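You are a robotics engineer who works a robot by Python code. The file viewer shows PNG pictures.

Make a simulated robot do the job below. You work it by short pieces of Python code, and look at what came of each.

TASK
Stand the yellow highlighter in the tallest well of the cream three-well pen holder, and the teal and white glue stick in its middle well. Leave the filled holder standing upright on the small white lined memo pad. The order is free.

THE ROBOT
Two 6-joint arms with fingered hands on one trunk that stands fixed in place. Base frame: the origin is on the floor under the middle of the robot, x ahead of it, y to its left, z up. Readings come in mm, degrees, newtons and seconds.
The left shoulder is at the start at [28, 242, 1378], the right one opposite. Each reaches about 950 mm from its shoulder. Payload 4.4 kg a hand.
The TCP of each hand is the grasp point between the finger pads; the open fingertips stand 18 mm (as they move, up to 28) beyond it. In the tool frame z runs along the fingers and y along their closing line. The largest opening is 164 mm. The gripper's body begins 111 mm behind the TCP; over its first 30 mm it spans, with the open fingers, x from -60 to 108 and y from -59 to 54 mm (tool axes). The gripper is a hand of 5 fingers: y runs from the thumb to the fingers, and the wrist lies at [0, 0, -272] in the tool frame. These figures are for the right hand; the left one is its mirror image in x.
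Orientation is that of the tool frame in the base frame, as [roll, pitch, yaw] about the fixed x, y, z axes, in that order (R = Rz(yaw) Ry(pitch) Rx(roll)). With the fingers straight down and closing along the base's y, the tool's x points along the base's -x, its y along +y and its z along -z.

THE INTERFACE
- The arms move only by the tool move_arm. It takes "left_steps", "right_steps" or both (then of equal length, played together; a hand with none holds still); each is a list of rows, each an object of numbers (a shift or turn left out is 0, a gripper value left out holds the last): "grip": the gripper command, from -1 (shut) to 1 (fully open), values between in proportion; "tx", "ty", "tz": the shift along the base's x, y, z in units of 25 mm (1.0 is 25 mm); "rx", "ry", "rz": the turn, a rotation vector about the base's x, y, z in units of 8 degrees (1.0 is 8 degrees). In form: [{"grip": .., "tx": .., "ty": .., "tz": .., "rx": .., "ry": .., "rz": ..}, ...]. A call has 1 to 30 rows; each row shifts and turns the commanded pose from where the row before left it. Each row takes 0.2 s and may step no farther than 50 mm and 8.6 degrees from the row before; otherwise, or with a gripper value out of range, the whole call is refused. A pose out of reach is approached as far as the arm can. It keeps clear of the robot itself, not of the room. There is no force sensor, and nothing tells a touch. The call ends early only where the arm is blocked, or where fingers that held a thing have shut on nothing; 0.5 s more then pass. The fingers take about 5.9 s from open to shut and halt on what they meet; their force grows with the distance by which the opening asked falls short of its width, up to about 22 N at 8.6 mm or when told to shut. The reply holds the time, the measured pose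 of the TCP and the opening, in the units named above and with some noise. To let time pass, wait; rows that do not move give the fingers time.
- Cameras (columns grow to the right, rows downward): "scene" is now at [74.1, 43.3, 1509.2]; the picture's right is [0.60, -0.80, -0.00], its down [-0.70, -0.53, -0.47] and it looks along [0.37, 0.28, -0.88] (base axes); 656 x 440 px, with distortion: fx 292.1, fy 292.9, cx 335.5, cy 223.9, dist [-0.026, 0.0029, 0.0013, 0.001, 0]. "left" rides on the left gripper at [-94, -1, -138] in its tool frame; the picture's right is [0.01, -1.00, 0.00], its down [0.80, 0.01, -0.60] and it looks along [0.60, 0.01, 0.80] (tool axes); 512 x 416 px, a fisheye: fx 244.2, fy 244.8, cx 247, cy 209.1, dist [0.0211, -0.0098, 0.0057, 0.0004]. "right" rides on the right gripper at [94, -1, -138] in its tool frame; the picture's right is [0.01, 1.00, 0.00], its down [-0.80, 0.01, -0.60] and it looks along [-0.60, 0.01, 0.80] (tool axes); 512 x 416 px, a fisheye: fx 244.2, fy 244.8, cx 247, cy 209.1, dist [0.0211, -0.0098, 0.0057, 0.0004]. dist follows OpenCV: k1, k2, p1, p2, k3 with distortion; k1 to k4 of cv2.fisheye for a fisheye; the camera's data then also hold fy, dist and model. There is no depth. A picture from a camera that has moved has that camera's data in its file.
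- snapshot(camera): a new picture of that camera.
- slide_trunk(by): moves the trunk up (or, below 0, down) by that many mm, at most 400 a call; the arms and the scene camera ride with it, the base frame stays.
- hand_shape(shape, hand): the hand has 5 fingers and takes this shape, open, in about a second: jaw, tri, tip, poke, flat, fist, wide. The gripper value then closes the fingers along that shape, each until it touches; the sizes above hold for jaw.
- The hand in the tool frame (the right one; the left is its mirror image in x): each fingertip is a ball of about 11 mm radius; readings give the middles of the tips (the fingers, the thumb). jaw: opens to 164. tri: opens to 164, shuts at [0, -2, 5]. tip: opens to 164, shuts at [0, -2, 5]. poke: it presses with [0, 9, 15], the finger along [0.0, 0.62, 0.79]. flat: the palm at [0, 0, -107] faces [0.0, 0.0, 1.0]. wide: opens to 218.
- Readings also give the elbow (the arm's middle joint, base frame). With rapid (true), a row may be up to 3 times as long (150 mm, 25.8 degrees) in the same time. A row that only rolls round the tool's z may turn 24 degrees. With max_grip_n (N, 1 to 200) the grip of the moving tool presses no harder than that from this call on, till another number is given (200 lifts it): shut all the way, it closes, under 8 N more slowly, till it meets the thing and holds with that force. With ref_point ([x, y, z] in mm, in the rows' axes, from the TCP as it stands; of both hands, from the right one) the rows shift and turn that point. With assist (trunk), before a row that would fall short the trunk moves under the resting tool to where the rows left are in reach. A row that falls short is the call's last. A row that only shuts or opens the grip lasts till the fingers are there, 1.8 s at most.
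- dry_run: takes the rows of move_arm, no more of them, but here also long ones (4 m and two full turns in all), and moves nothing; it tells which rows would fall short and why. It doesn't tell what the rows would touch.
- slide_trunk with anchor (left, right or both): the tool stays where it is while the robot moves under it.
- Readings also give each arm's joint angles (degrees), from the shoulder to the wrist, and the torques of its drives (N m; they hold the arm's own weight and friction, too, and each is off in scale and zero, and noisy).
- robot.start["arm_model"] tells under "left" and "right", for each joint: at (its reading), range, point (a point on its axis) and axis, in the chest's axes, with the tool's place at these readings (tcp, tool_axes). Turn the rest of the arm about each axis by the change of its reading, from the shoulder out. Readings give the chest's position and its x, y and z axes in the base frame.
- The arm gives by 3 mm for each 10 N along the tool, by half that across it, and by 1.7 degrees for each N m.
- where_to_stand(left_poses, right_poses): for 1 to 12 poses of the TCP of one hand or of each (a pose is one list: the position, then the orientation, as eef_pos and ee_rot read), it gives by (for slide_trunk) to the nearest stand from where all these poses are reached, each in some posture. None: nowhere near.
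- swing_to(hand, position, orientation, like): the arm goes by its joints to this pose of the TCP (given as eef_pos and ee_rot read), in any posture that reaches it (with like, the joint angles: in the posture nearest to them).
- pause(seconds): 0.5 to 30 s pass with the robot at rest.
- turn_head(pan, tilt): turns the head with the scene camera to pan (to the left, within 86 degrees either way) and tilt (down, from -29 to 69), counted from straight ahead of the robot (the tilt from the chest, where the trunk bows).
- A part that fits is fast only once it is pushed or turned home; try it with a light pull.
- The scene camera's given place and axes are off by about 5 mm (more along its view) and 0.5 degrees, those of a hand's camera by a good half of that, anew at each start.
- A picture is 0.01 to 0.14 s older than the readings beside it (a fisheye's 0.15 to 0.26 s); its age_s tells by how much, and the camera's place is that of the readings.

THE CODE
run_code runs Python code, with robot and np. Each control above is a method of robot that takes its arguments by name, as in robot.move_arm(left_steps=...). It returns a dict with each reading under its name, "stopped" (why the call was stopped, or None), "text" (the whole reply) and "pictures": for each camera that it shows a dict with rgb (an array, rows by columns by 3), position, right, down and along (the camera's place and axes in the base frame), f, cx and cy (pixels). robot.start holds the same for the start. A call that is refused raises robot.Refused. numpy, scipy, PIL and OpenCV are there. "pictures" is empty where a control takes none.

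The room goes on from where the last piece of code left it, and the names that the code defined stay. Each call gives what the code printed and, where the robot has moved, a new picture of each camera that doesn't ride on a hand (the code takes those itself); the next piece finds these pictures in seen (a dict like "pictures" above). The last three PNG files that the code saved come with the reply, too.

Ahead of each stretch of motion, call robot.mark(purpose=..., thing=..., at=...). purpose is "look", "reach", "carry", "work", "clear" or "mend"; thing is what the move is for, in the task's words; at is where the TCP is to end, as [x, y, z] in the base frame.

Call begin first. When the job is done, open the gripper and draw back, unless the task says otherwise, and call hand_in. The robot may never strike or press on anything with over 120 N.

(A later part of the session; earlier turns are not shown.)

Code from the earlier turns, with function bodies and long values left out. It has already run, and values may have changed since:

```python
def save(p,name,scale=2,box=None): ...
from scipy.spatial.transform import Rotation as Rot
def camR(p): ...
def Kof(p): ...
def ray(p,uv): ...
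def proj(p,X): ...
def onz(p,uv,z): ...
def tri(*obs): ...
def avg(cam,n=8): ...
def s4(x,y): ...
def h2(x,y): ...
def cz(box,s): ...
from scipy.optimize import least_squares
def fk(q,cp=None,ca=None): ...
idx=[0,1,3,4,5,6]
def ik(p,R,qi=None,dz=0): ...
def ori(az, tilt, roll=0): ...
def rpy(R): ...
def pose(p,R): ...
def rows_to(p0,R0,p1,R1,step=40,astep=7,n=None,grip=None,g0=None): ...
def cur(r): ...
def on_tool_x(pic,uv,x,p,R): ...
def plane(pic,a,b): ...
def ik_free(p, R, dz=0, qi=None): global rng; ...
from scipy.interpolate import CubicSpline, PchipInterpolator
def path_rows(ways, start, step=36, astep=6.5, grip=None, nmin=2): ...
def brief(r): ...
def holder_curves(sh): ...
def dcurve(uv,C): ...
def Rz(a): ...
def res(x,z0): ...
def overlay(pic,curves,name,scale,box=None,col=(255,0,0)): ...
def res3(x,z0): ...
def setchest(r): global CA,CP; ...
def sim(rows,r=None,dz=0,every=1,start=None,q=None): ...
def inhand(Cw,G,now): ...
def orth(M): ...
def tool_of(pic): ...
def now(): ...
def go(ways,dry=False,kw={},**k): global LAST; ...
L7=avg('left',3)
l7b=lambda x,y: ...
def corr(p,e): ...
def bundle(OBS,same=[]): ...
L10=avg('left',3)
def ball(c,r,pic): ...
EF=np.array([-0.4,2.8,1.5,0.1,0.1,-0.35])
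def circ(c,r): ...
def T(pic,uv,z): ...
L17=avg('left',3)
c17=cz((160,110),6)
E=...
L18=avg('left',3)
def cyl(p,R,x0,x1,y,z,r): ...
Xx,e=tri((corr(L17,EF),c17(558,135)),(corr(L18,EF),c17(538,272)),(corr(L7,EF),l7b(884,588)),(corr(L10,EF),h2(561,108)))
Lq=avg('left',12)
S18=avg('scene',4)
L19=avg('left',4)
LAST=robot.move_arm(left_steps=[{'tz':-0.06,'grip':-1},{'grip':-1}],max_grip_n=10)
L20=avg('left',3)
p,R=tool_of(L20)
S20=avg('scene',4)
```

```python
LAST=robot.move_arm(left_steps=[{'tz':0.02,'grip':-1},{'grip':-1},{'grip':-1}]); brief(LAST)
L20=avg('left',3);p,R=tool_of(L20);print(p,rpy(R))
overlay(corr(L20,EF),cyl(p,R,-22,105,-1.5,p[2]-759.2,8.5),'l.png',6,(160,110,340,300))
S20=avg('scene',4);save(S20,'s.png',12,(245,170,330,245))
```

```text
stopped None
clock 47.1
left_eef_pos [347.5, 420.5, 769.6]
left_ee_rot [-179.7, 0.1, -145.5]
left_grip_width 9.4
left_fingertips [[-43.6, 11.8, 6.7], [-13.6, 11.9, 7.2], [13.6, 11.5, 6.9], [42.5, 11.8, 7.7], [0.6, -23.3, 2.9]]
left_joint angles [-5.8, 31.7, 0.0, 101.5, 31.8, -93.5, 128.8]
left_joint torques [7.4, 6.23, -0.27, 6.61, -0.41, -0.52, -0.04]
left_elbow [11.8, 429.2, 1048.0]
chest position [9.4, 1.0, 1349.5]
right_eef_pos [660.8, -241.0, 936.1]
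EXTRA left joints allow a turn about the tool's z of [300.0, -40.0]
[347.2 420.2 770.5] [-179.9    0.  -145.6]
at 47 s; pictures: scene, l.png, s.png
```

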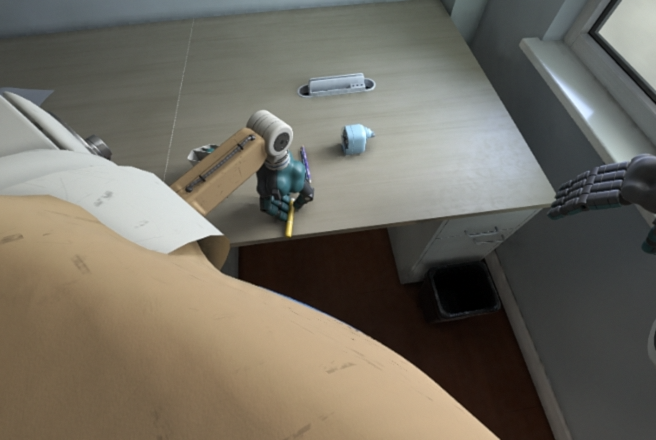

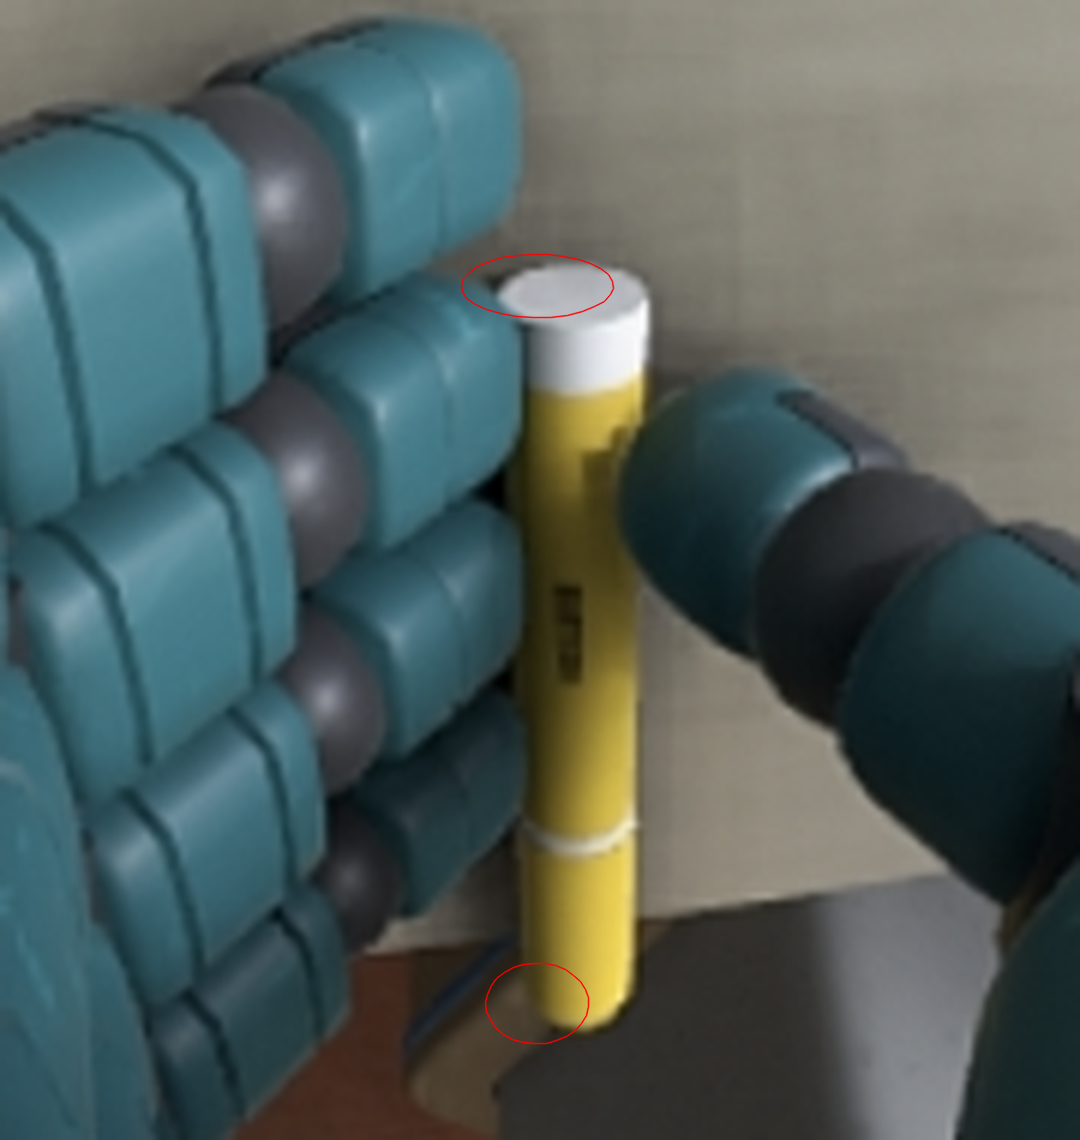

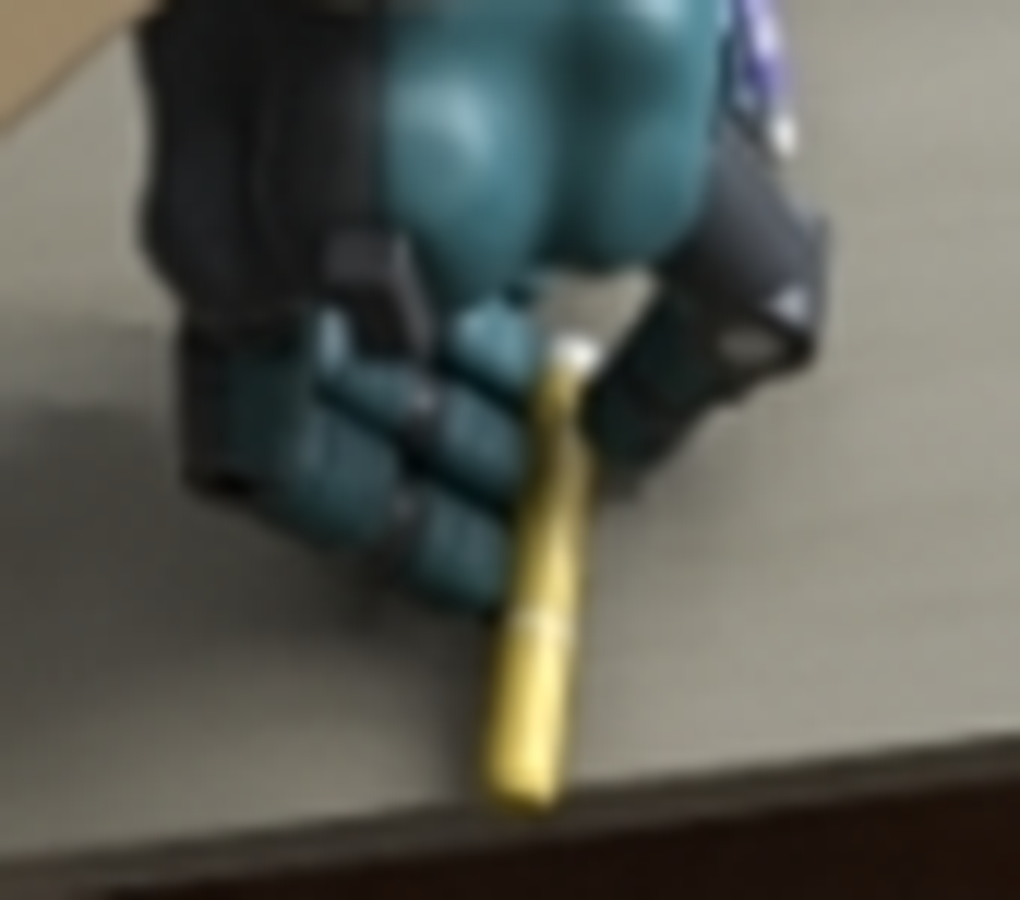

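```python
robot.mark(purpose='carry',thing='yellow highlighter',at=[260,662,937])
p,R=now()
rows=[{'grip':-1}]+path_rows([(p+[1,4,20],R)],(p,R),step=7)
LAST=robot.move_arm(left_steps=rows); brief(LAST)
L21=avg('left',3);p,R=tool_of(L21);print(p,rpy(R))
overlay(corr(L21,EF),cyl(p,R,-21,106,-6.5,11,8.5),'l.png',6,(160,110,340,300))
S21=avg('scene',4);save(S21,'s.png',12,(245,170,330,245))
```

```text
stopped None
clock 49.2
left_eef_pos [349.9, 424.1, 786.1]
left_ee_rot [-179.9, -0.1, -145.5]
left_grip_width 8.5
left_fingertips [[-43.6, 11.8, 6.7], [-13.6, 11.9, 7.2], [13.6, 11.5, 6.9], [42.5, 11.8, 7.7], [0.6, -23.3, 2.9]]
left_joint angles [-5.4, 33.8, 0.0, 103.3, 33.8, -95.4, 130.3]
left_joint torques [9.17, 6.8, -0.25, 7.96, -0.06, -0.1, -0.03]
left_elbow [14.4, 439.1, 1056.1]
chest position [8.9, 2.3, 1349.5]
right_eef_pos [660.8, -241.4, 936.2]
EXTRA left joints allow a turn about the tool's z of [300.0, -40.0]
[350.1 425.1 786.4] [ 180.     0.  -145.6]
at 49 s; pictures: scene, l.png, s.png
```

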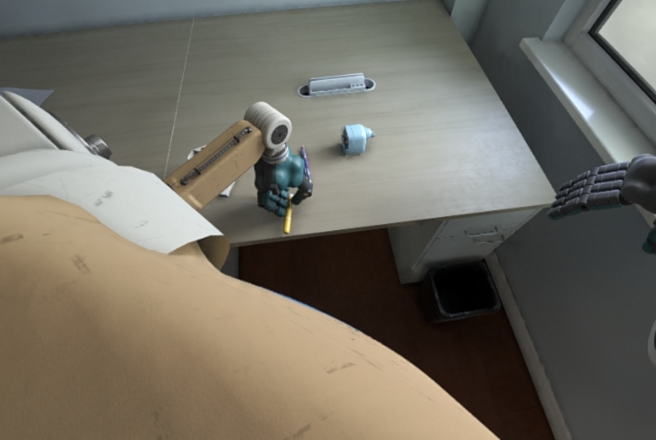

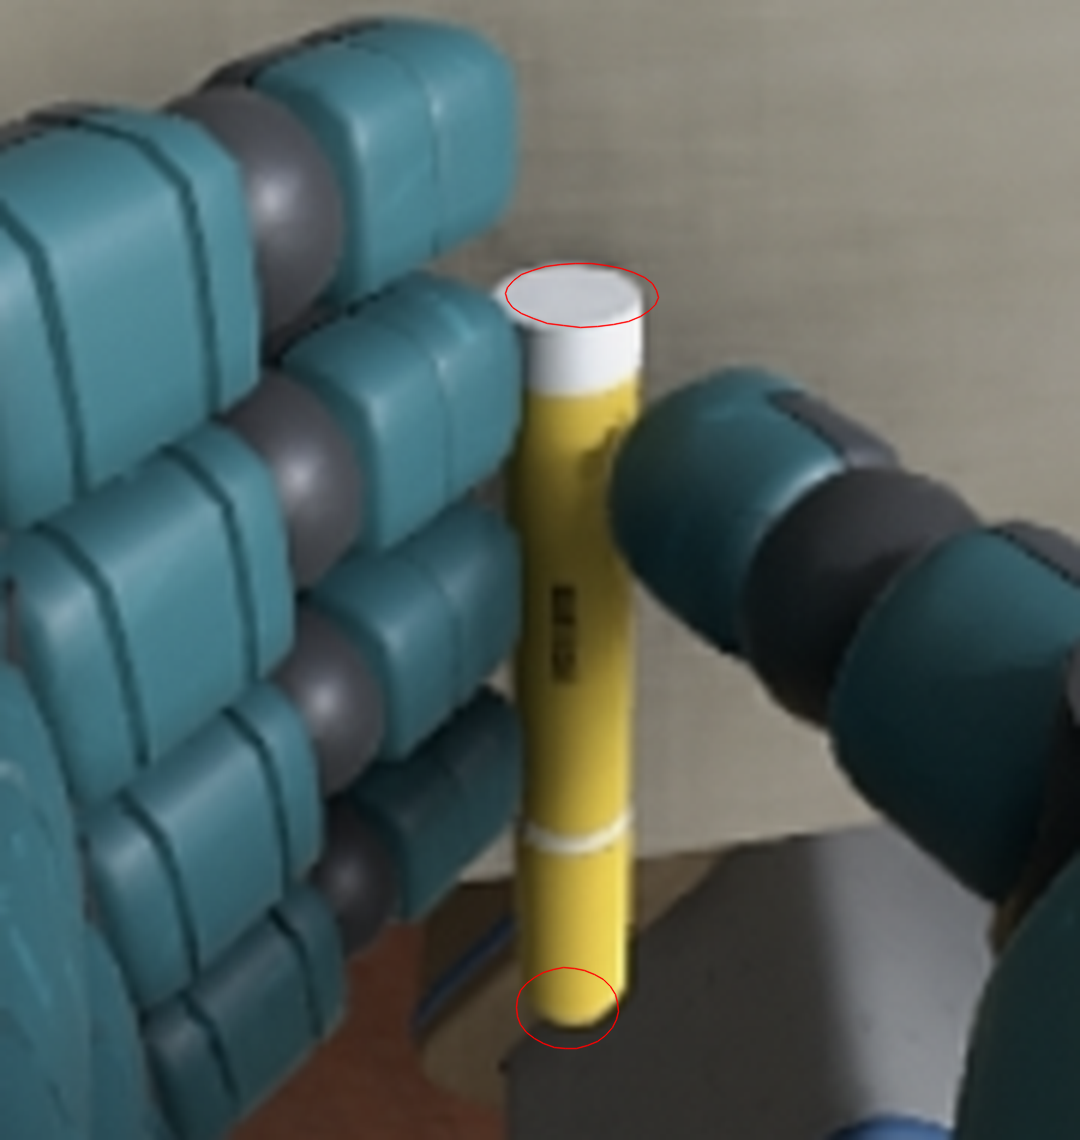

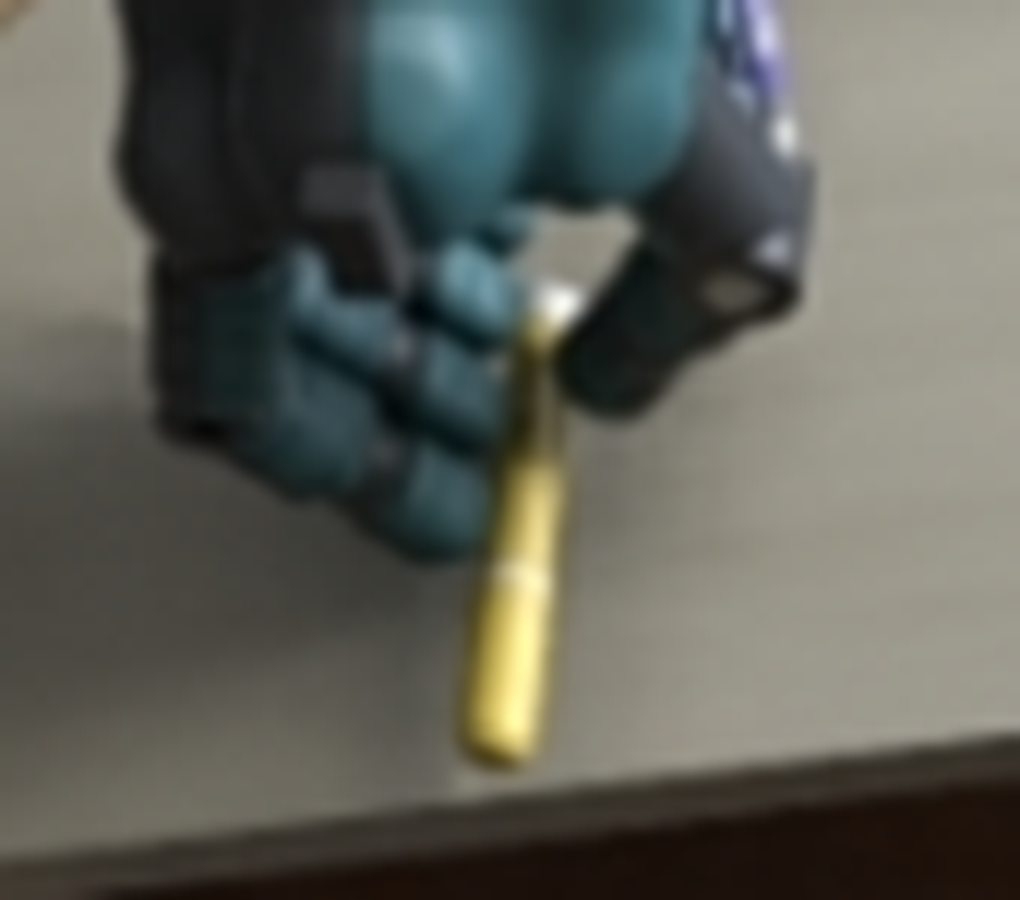

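```python
setchest(LAST); p,R=now()
qs,e=ik(p,R,LAST['left_joint angles']);print(qs,e)
WELL=np.array([270.2,657.3,0])
AZ=5; Re=ori(AZ,90); pe=WELL-Re@np.array([0,-6.5,11]); pe[2]=997
qe,e=ik(pe,Re,[-50,60,0,88,48,52,105]);print(pe,qe,e)
ts=[0,.25,.5,.75,1]; Pw=PchipInterpolator(ts,[p,[345,465,862],[328,525,935],[298,595,988],pe])
def build(n):
    w=np.ones(n);w[0]=w[-1]=.4;w[1]=w[-2]=.8;ss=np.r_[0,np.cumsum(w)]/w.sum()
    q=qs.copy();poses=[(p,R)];Q=[]
    for s_ in ss[1:]:
        q=q.copy();q[4:]=qs[4:]+(qe[4:]-qs[4:])*s_
        def f(x):
            qq=q.copy();qq[[0,1,3]]=x;return fk(qq)[0]-Pw(min(s_,1))
        q[[0,1,3]]=least_squares(f,q[[0,1,3]]).x
        a_,b_,pts_=fk(q);poses.append((a_,b_));Q.append(q)
    rows=[]
    for (a0,b0),(a1,b1),q in zip(poses[:-1],poses[1:],Q):
        rv=np.degrees(Rot.from_matrix(b1@b0.T).as_rotvec())
        rows.append(dict(zip(['tx','ty','tz','rx','ry','rz'],map(float,np.r_[(a1-a0)/25,rv/8]))))
        print(q,a1,'tip',a1+b1@[106,-6,11],'z',np.round(b1[:,2],2).tolist(),round(np.linalg.norm(rv),1))
    return rows
rowsU=build(22)
print(robot.dry_run(left_steps=rowsU)['text'])
```

```text
[ -4.3  33.3   0.  101.4  33.4 -95.3 129.4] 2.04179345815962e-13
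[258.7 662.8 997. ] [-51.5  59.7   0.   86.1  46.6  53.  106.9] 4.561750748138862e-13
[ -6.6  34.5   0.  104.5  33.7 -92.3 129. ] [350.  427.5 792.4] tip [264.9 365.1 776.1] z [0.05, 0.01, -1.0] 3.6
[-10.9  37.2   0.  109.4  34.2 -86.5 128.1] [349.7 432.7 804.4] tip [263.4 375.5 778.6] z [0.15, 0.03, -0.99] 6.4
[-15.7  40.8   0.  114.   34.8 -79.3 127. ] [348.9 440.  819.3] tip [262.1 389.5 783.3] z [0.25, 0.04, -0.97] 7.1
[-20.   45.    0.  117.3  35.5 -72.  125.9] [347.7 448.1 834.1] tip [261.1 404.7 789.4] z [0.34, 0.05, -0.94] 6.5
[-24.   49.6   0.  119.6  36.1 -64.7 124.8] [346.3 456.7 848.8] tip [260.2 421.4 796.7] z [0.4, 0.05, -0.91] 6.1
[-27.7  54.9   0.  121.2  36.8 -57.5 123.7] [344.8 465.9 863.5] tip [259.4 439.4 805.3] z [0.46, 0.05, -0.89] 6.0
[-31.5  61.1   0.  122.2  37.4 -50.2 122.6] [342.7 476.2 878.3] tip [257.9 460.  815.6] z [0.5, 0.04, -0.86] 6.3
[-35.3  68.6   0.  122.7  38.1 -42.9 121.5] [339.8 487.5 893.4] tip [255.5 483.8 828. ] z [0.53, 0.03, -0.85] 6.9
[-39.3  77.8   0.  122.6  38.7 -35.7 120.4] [336.2 499.7 908.2] tip [252.5 510.9 842.9] z [0.53, 0.02, -0.85] 8.2
[-43.9  89.5   0.  122.   39.3 -28.4 119.3] [332.2 512.3 922.2] tip [249.8 542.  861.3] z [0.51, 0.02, -0.86] 10.4
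[-50.1 107.5   0.  120.8  40.  -21.1 118.2] [328. 525. 935.] tip [250.1 581.1 888.3] z [0.42, 0.03, -0.91] 16.6
[-57.1 125.8   0.  117.3  40.6 -13.9 117.1] [329.9 536.8 936. ] tip [262.8 614.9 907.7] z [0.31, 0.06, -0.95] 17.1
[-57.2 117.4   0.  113.1  41.3  -6.6 116. ] [334.1 550.  932.1] tip [263.5 616.5 887.6] z [0.4, -0.02, -0.92] 10.9
[-57.5 109.9   0.  109.1  41.9   0.7 114.9] [335.2 564.6 931.7] tip [264.8 619.3 873.1] z [0.5, -0.08, -0.86] 10.0
[-57.8 103.2   0.  105.4  42.6   7.9 113.8] [332.7 579.5 934.2] tip [265.5 623.2 863.7] z [0.59, -0.12, -0.8] 9.0
[-58.4  97.3   0.  102.1  43.2  15.2 112.7] [326.  594.1 939.3] tip [264.4 628.  859. ] z [0.68, -0.15, -0.72] 8.2
[-59.1  92.2   0.   99.   43.8  22.5 111.6] [315.9 608.  946.8] tip [261.5 633.6 858.7] z [0.76, -0.15, -0.64] 7.5
[-59.9  87.8   0.   96.2  44.5  29.7 110.5] [303.6 621.4 957.4] tip [257.8 640.7 863. ] z [0.82, -0.15, -0.55] 6.9
[-60.8  84.1   0.   93.4  45.1  37.  109.4] [289.4 634.6 970.9] tip [252.9 649.5 871.7] z [0.88, -0.14, -0.46] 6.4
[-61.7  81.1   0.   90.8  45.8  44.3 108.3] [273.4 647.4 987.1] tip [246.7 660.1 884.6] z [0.92, -0.12, -0.36] 5.9
[-69.5  92.9   0.   87.3  46.3  50.1 107.4] [262.1 657.6 996.9] tip [227.5 686.  900.1] z [0.85, -0.22, -0.48] 12.6
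[-74.5 100.4   0.   84.7  46.6  53.  106.9] [258.7 662.8 997. ] tip [219.6 700.9 905.3] z [0.78, -0.27, -0.56] 8.3
left hand would fall short: row 11, 13, 14, 15, 16, 17, 18, 19, 20, 21, 22 (row 11: the arm can't take that pose from this posture; short by 4.0 mm and 3.0 degrees; the last pose is in reach with the trunk moved by 50.0 mm; with assist the robot looks for a place from which the rows are in reach)
left fingertips at the last pose, as now bent (base frame): [[288.0, 653.0, 1031.0], [275.0, 666.0, 1008.0], [264.0, 678.0, 986.0], [251.0, 690.0, 963.0], [250.0, 643.0, 991.0]]
at 49 s; pictures: scene
```

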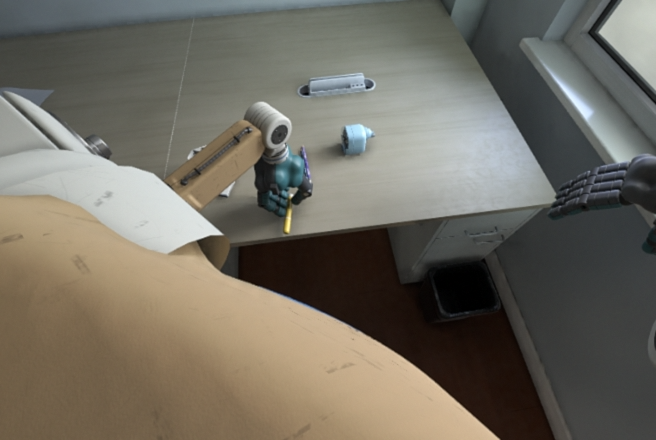

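```python
from scipy.optimize import minimize
HC=np.array([301.7,673.3]); Rhh=Rz(-63.3)
def dist_holder(Xs):
    l=(Xs-[HC[0],HC[1],818])@Rhh; d=np.abs(l)-[32,54,61]; return np.linalg.norm(np.maximum(d,0),axis=1)+np.minimum(d.max(1),0)
TP=np.array([[106,-6,11],[80,-6,11],[54,15,7],[56,70,-50],[64,50,-110],[64,-50,-110],[64,0,-170]],float)
def bez(s,c1,c2): return (1-s)**3*qs+3*s*(1-s)**2*c1+3*s*s*(1-s)*c2+s**3*qe
def ctrl(x):
    c1=qs+(qe-qs)/3;c2=qs+2*(qe-qs)/3;c1=c1.copy();c2=c2.copy();c1[idx]+=x[:6];c2[idx]+=x[6:];return c1,c2
def cost(x):
    c1,c2=ctrl(x);ss=np.linspace(0,1,17);F=[fk(bez(s_,c1,c2)) for s_ in ss];out=list(x*0.15)
    for i in range(1,len(F)):
        a_,b_,_=F[i];Xs=a_+TP@b_.T
        out+=list((a_-F[i-1][0])*0.5)+list(np.degrees(Rot.from_matrix(b_@F[i-1][1].T).as_rotvec())*1.5)
        out.append(3*max(0,min(40,11+120*(1-ss[i]))-dist_holder(Xs).min()))
        out.append(3*max(0,min(800,774+100*ss[i])-Xs[:,2].min()))
    return np.array(out)
sol=least_squares(cost,np.zeros(12));print(sol.x)
def build(n):
    c1,c2=ctrl(sol.x);w=np.ones(n);w[0]=w[-1]=.4;w[1]=w[-2]=.8;ss=np.r_[0,np.cumsum(w)]/w.sum()
    Q=[bez(s_,c1,c2) for s_ in ss];F=[fk(q) for q in Q];rows=[]
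    for (a0,b0,_),(a1,b1,pp),q in zip(F[:-1],F[1:],Q[1:]):
        rv=np.degrees(Rot.from_matrix(b1@b0.T).as_rotvec())
        rows.append(dict(zip(['tx','ty','tz','rx','ry','rz'],map(float,np.r_[(a1-a0)/25,rv/8]))))
        print(q,a1,'tip',a1+b1@[106,-6,11],'z',np.round(b1[:,2],2).tolist(),round(np.linalg.norm(rv),1),round(dist_holder(a1+TP@b1.T).min()))
    return rows
rowsU=build(22)
print(robot.dry_run(left_steps=rowsU)['text'])
```

```text
[ -5.6  29.8  21.3  42.8  -6.2  -0.  -43.2  42.4  23.9  13.5  39.6  13.1]
[ -5.6  35.6   0.  102.3  36.1 -92.7 129. ] [350.9 431.2 790.9] tip [266.1 367.6 777.9] z [0.03, -0.01, -1.0] 2.2 161
[ -8.4  39.9   0.  104.1  41.  -87.1 128.2] [351.3 442.5 799.7] tip [265.5 381.3 782.7] z [0.09, -0.03, -1.0] 4.1 146
[-12.2  45.2   0.  106.   46.3 -79.6 127.4] [350.  455.1 810.2] tip [263.9 396.1 787.8] z [0.17, -0.06, -0.98] 4.8 131
[-16.3  50.1   0.  107.6  50.6 -71.6 126.7] [347.4 466.1 820.1] tip [261.8 408.8 792.1] z [0.24, -0.07, -0.97] 4.5 117
[-20.6  54.7   0.  109.   54.1 -63.1 126.1] [344.2 476.  829.4] tip [259.8 420.  795.8] z [0.3, -0.09, -0.95] 4.3 106
[-25.   58.9   0.  110.   56.9 -54.3 125.6] [340.8 485.3 838.5] tip [258.3 430.2 799.1] z [0.37, -0.09, -0.92] 4.2 97
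[-29.5  62.7   0.  110.8  58.9 -45.3 125.1] [337.4 494.1 847.6] tip [257.5 439.8 802.3] z [0.44, -0.1, -0.89] 4.3 88
[-33.9  66.1   0.  111.2  60.3 -36.1 124.7] [334.1 502.9 857.1] tip [257.4 449.3 805.8] z [0.5, -0.1, -0.86] 4.3 80
[-38.2  69.1   0.  111.4  61.  -26.9 124.2] [331.  511.6 867.2] tip [258.  458.9 809.8] z [0.57, -0.1, -0.82] 4.5 72
[-42.4  71.6   0.  111.2  61.3 -17.7 123.7] [327.8 520.4 878.3] tip [259.2 468.9 814.8] z [0.63, -0.1, -0.77] 4.6 64
[-46.2  73.6   0.  110.7  61.1  -8.6 123.1] [324.4 529.4 890.5] tip [260.7 479.4 820.9] z [0.69, -0.1, -0.72] 4.8 56
[-49.7  75.1   0.  109.9  60.4   0.2 122.4] [320.5 538.6 903.9] tip [262.3 490.6 828.4] z [0.75, -0.1, -0.66] 5.0 48
[-52.8  76.1   0.  108.8  59.5   8.7 121.6] [316.1 548.4 918.3] tip [264.  502.6 837.2] z [0.8, -0.1, -0.59] 5.1 42
[-55.4  76.4   0.  107.3  58.2  16.7 120.7] [310.8 558.7 933.6] tip [265.4 515.8 847.1] z [0.85, -0.09, -0.52] 5.3 39
[-57.3  76.2   0.  105.5  56.8  24.2 119.6] [304.6 570.  949.3] tip [266.4 530.4 857.8] z [0.89, -0.09, -0.45] 5.4 40
[-58.6  75.3   0.  103.3  55.1  31.1 118.2] [297.4 582.2 964.6] tip [267.1 546.6 868.7] z [0.92, -0.08, -0.38] 5.5 45
[-59.2  73.8   0.  100.8  53.4  37.3 116.7] [289.5 595.7 978.9] tip [267.3 564.8 879.1] z [0.95, -0.07, -0.3] 5.6 51
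[-58.9  71.6   0.   97.9  51.7  42.6 114.8] [281.  610.5 990.8] tip [267.3 584.9 888.1] z [0.97, -0.05, -0.22] 5.6 37
[-57.7  68.7   0.   94.6  49.9  47.  112.7] [272.5 626.3 999.3] tip [267.3 606.8 894.5] z [0.99, -0.02, -0.15] 5.7 21
[-55.6  65.1   0.   91.   48.3  50.4 110.3] [ 264.9  643.  1002.5] tip [267.8 630.  896.7] z [1.0, 0.02, -0.08] 5.8 18
[-53.1  61.6   0.   87.8  47.1  52.3 108.1] [ 260.2  656.4 1000.2] tip [269.  648.7 894.1] z [1.0, 0.06, -0.03] 4.7 15
[-51.5  59.7   0.   86.1  46.6  53.  106.9] [258.7 662.8 997. ] tip [270.2 657.8 891. ] z [1.0, 0.09, -0.0] 2.3 12
every row is in reach
left fingertips at the last pose, as now bent (base frame): [[264.0, 676.0, 1042.0], [264.0, 676.0, 1013.0], [264.0, 676.0, 985.0], [264.0, 676.0, 956.0], [263.0, 640.0, 999.0]]
at 49 s; pictures: scene
```

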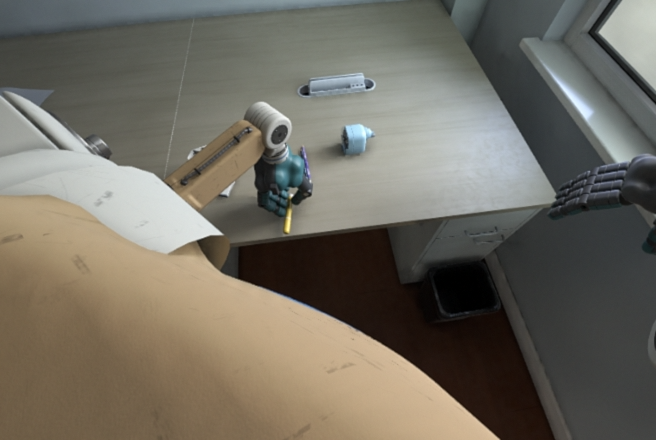

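```python
robot.mark(purpose='carry',thing='yellow highlighter',at=[259,663,937])
LAST=robot.move_arm(left_steps=rowsU+[{}]); brief(LAST)
L22=avg('left',3);p,R=tool_of(L22);print(p,rpy(R),np.round(R,3).tolist())
overlay(corr(L22,EF),cyl(p,R,-21,106,-6.5,11,8.5),'l.png',4,(130,100,390,330))
S22=avg('scene',4);save(S22,'s.png',7,(110,60,270,210))
```

```text
stopped None
clock 54.1
left_eef_pos [258.1, 662.2, 998.8]
left_ee_rot [-138.5, 89.9, -133.8]
left_grip_width 8.5
left_fingertips [[-43.6, 11.8, 6.7], [-13.6, 11.9, 7.2], [13.6, 11.5, 6.9], [42.5, 11.8, 7.7], [0.6, -23.3, 2.9]]
left_joint angles [-53.0, 60.4, 0.0, 87.2, 47.5, 54.0, 106.2]
left_joint torques [-4.12, 7.5, -0.12, 2.2, 0.73, 2.8, -0.14]
left_elbow [-185.1, 527.8, 1257.0]
chest position [5.3, 3.3, 1350.7]
right_eef_pos [662.0, -241.6, 935.1]
EXTRA left joints allow a turn about the tool's z of [280.0, -60.0]
[258.4 662.7 998.2] [-32.7  89.9 -27.9] [[0.001, -0.085, 0.996], [-0.001, 0.996, 0.085], [-1.0, -0.001, 0.001]]
at 54 s; pictures: scene, l.png, s.png
```

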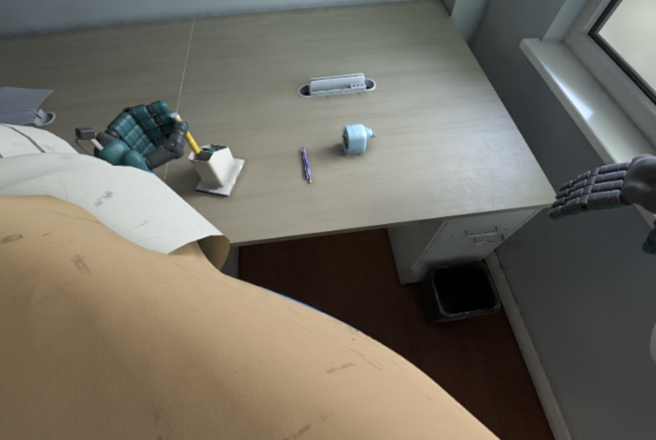

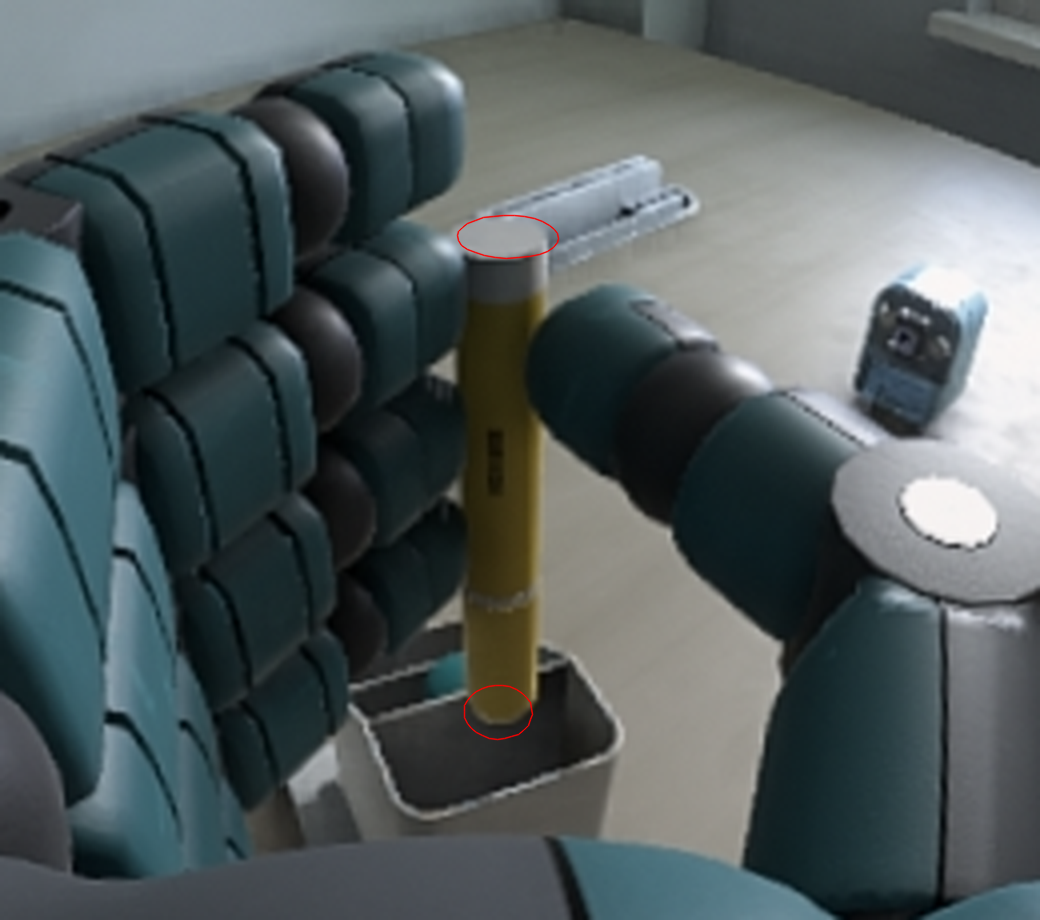

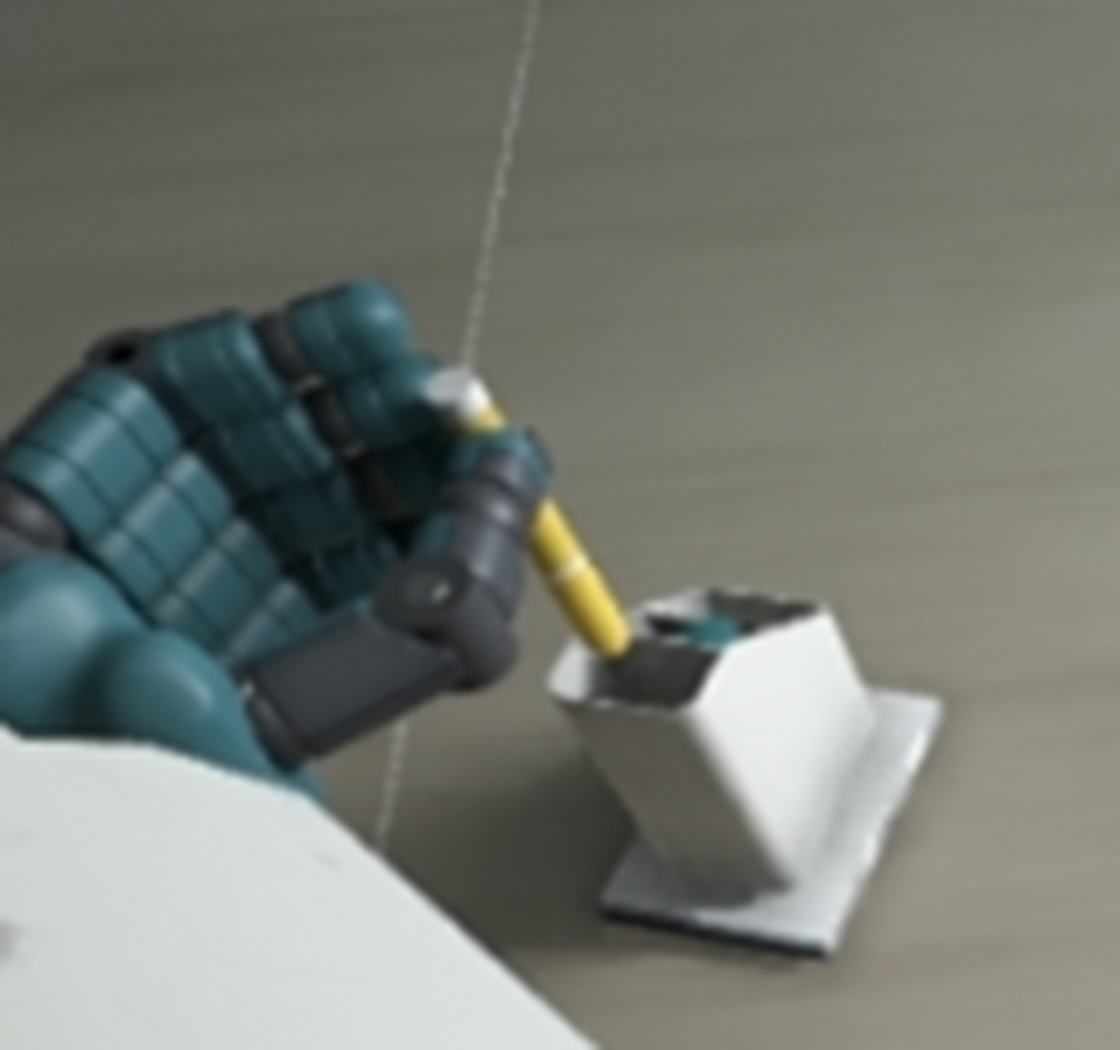

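```python
c22=cz((130,100),4); s22=cz((110,60),7); ES=E[6:12]
tip,e=tri((corr(L22,EF),c22(502,700)),(corr(S22,ES),s22(614,644)));print('tip',tip,e,R.T@(tip-p))
rim=np.array([onz(corr(L22,EF),c22(*u),878) for u in [(365,722),(572,660),(628,745),(410,824)]]);print(rim,rim.mean(0))
rimS=np.array([onz(corr(S22,ES),s22(*u),878) for u in [(583,640),(722,652),(692,710),(545,696)]]);print(rimS,rimS.mean(0))
print('model tip',p+R@[103,-7,11])
go([(p+[0,0,-61],R)],dry=True,step=10)
```

```text
tip [268.2 655.9 898. ] [0.7, 0.7] [100.2  -7.6   9.1]
[[274.  692.5 878. ]
 [300.3 638.  878. ]
 [271.7 622.9 878. ]
 [243.9 676.6 878. ]] [272.5 657.5 878. ]
[[268.4 687.6 878. ]
 [297.2 638.4 878. ]
 [270.6 625.5 878. ]
 [241.  677.1 878. ]] [269.3 657.1 878. ]
model tip [270.1 656.6 895.2]
8 every row is in reach
left fingertips at the last pose, as now bent (base frame): [[264.0, 676.0, 981.0], [264.0, 676.0, 952.0], [264.0, 676.0, 924.0], [264.0, 676.0, 895.0], [263.0, 640.0, 938.0]]
at 54 s; pictures: scene
```

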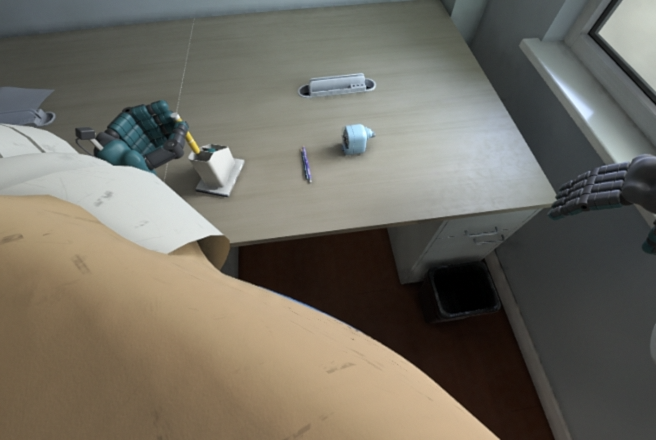

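```python
tg=p+[2,1,0];tg[2]=936.5
robot.mark(purpose='carry',thing='yellow highlighter',at=tg.tolist())
go([(tg,R)],step=10)
L23=avg('left',3);p,R=tool_of(L23);print(p)
overlay(corr(L23,EF),cyl(p,R,-21,106,-6.5,11,8.5),'l.png',4,(130,100,390,330))
S23=avg('scene',4);save(S23,'s.png',7,(110,60,270,210))
```

```text
stopped None
clock 55.9
left_eef_pos [260.7, 663.5, 935.6]
left_ee_rot [-91.5, 89.9, -86.7]
left_grip_width 8.5
left_fingertips [[-43.6, 11.8, 6.7], [-13.6, 11.9, 7.2], [13.6, 11.5, 6.9], [42.5, 11.8, 7.7], [0.6, -23.3, 2.9]]
left_joint angles [-42.8, 50.4, 0.0, 74.9, 32.1, 54.4, 114.1]
left_joint torques [-4.75, 9.62, -0.03, 3.15, 1.06, 2.57, -0.16]
left_elbow [-172.6, 497.8, 1185.3]
chest position [5.4, 3.3, 1350.7]
right_eef_pos [662.0, -241.4, 935.0]
EXTRA left joints allow a turn about the tool's z of [280.0, -50.0]
[260.4 661.8 935.1]
at 56 s; pictures: scene, l.png, s.png
```

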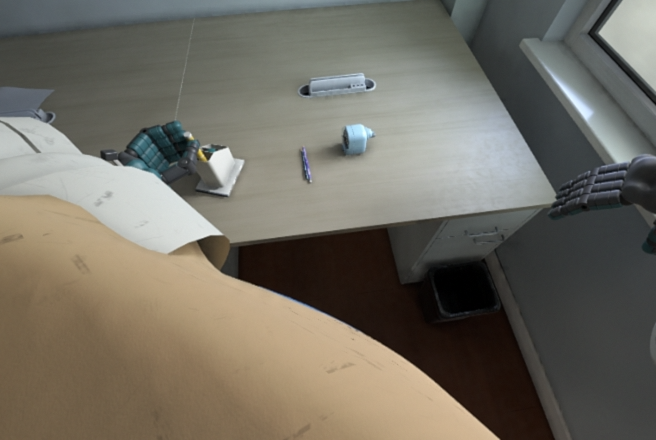

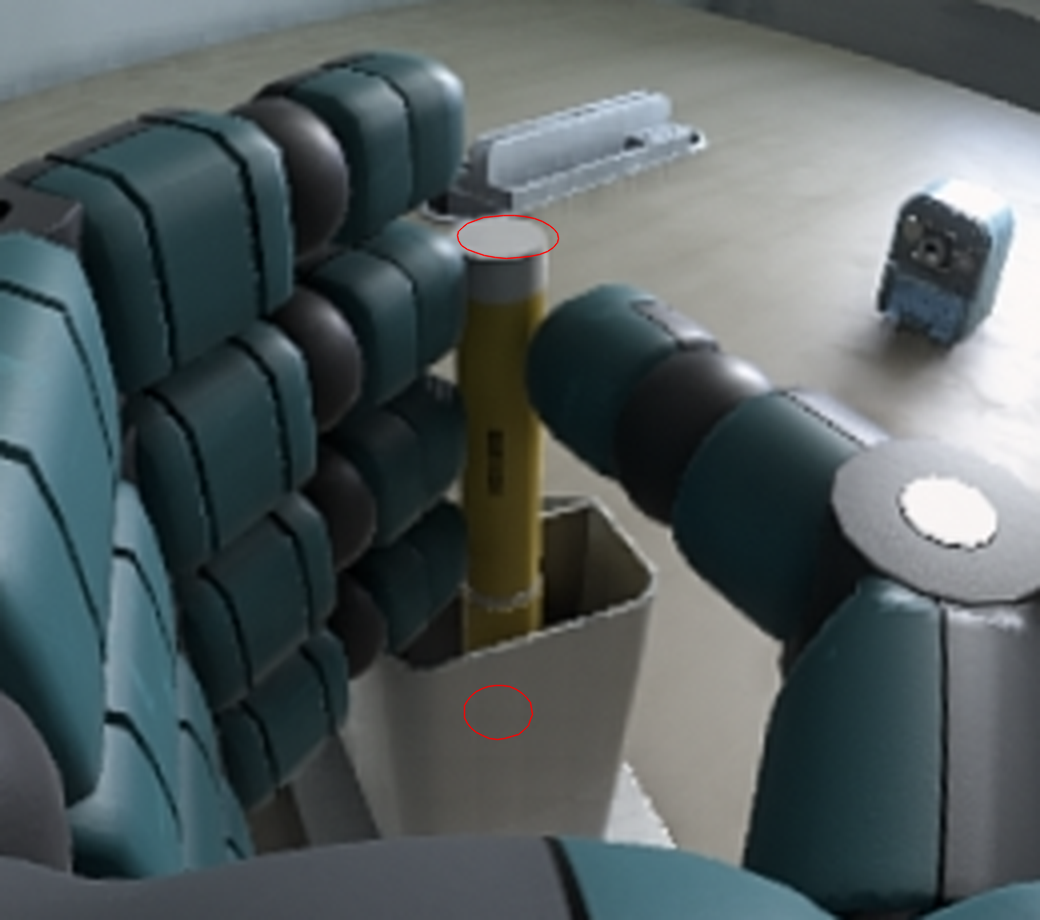

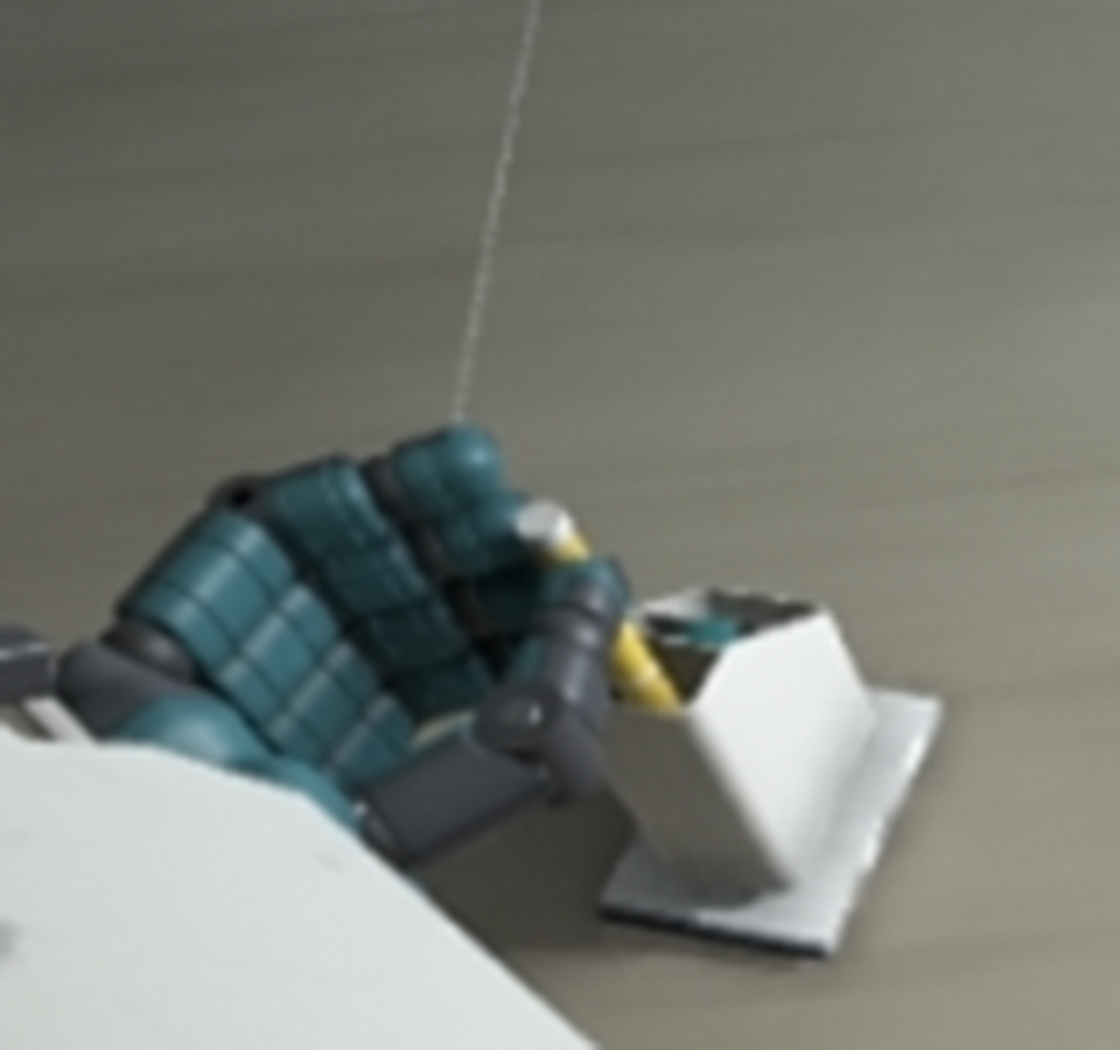

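```python
robot.mark(purpose='clear',thing='yellow highlighter',at=[260,662,936])
LAST=robot.move_arm(left_steps=[{'grip':-0.6},{}]); brief(LAST)
L24=avg('left',3);save(L24,'l.png',4,(130,100,390,330))
S24=avg('scene',4);save(S24,'s.png',7,(110,60,270,210))
p,R=now()
W=[(p+[0,0,35],R),([275,660,1025],ori(5,80))]
sim(path_rows(W,now(),step=14),every=2);go(W,dry=True,step=14)
```

```text
stopped None
clock 57.5
left_eef_pos [260.4, 663.5, 935.7]
left_ee_rot [-135.9, 89.8, -131.2]
left_grip_width 35.3
left_fingertips [[-42.8, 27.3, 6.3], [-14.4, 27.7, 5.5], [13.9, 28.1, 5.9], [43.3, 27.6, 6.2], [-0.6, -31.3, 3.3]]
left_joint angles [-43.0, 50.6, 0.0, 75.1, 32.3, 54.2, 114.0]
left_joint torques [-3.84, 9.0, 0.18, 2.74, 0.86, 2.65, -0.18]
left_elbow [-172.0, 498.5, 1188.4]
chest position [5.4, 3.1, 1350.7]
right_eef_pos [661.9, -241.4, 935.0]
EXTRA left joints allow a turn about the tool's z of [280.0, -50.0]
0 [260.4 663.5 942.3] [-42.6  51.2   0.   75.4  32.6  53.1 114.2] 0.0 elbow [-174.2  499.5 1189.3]
2 [260.4 663.5 968.5] [-46.5  55.    0.   80.7  38.7  52.2 111.1] 0.0 elbow [-180.9  511.2 1217.3]
4 [263.8 662.7 994. ] [-53.4  63.1   0.   89.   49.7  48.6 105.7] 0.0 elbow [-180.1  533.3 1271.2]
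6 [ 273.2  660.6 1019. ] [-61.   74.2   0.   96.4  64.4  48.2  98.7] 0.0 elbow [-156.   558.2 1334.9]
7 [ 276.1  660.  1025.2] [-63.2  77.7   0.   98.1  68.6  49.   97. ] 0.0 elbow [-144.6  564.3 1352.6]
8 every row is in reach
left fingertips at the last pose, as now bent (base frame): [[287.0, 689.0, 1068.0], [282.0, 689.0, 1039.0], [277.0, 689.0, 1012.0], [272.0, 688.0, 983.0], [282.0, 630.0, 1026.0]]
at 58 s; pictures: scene, l.png, s.png
```

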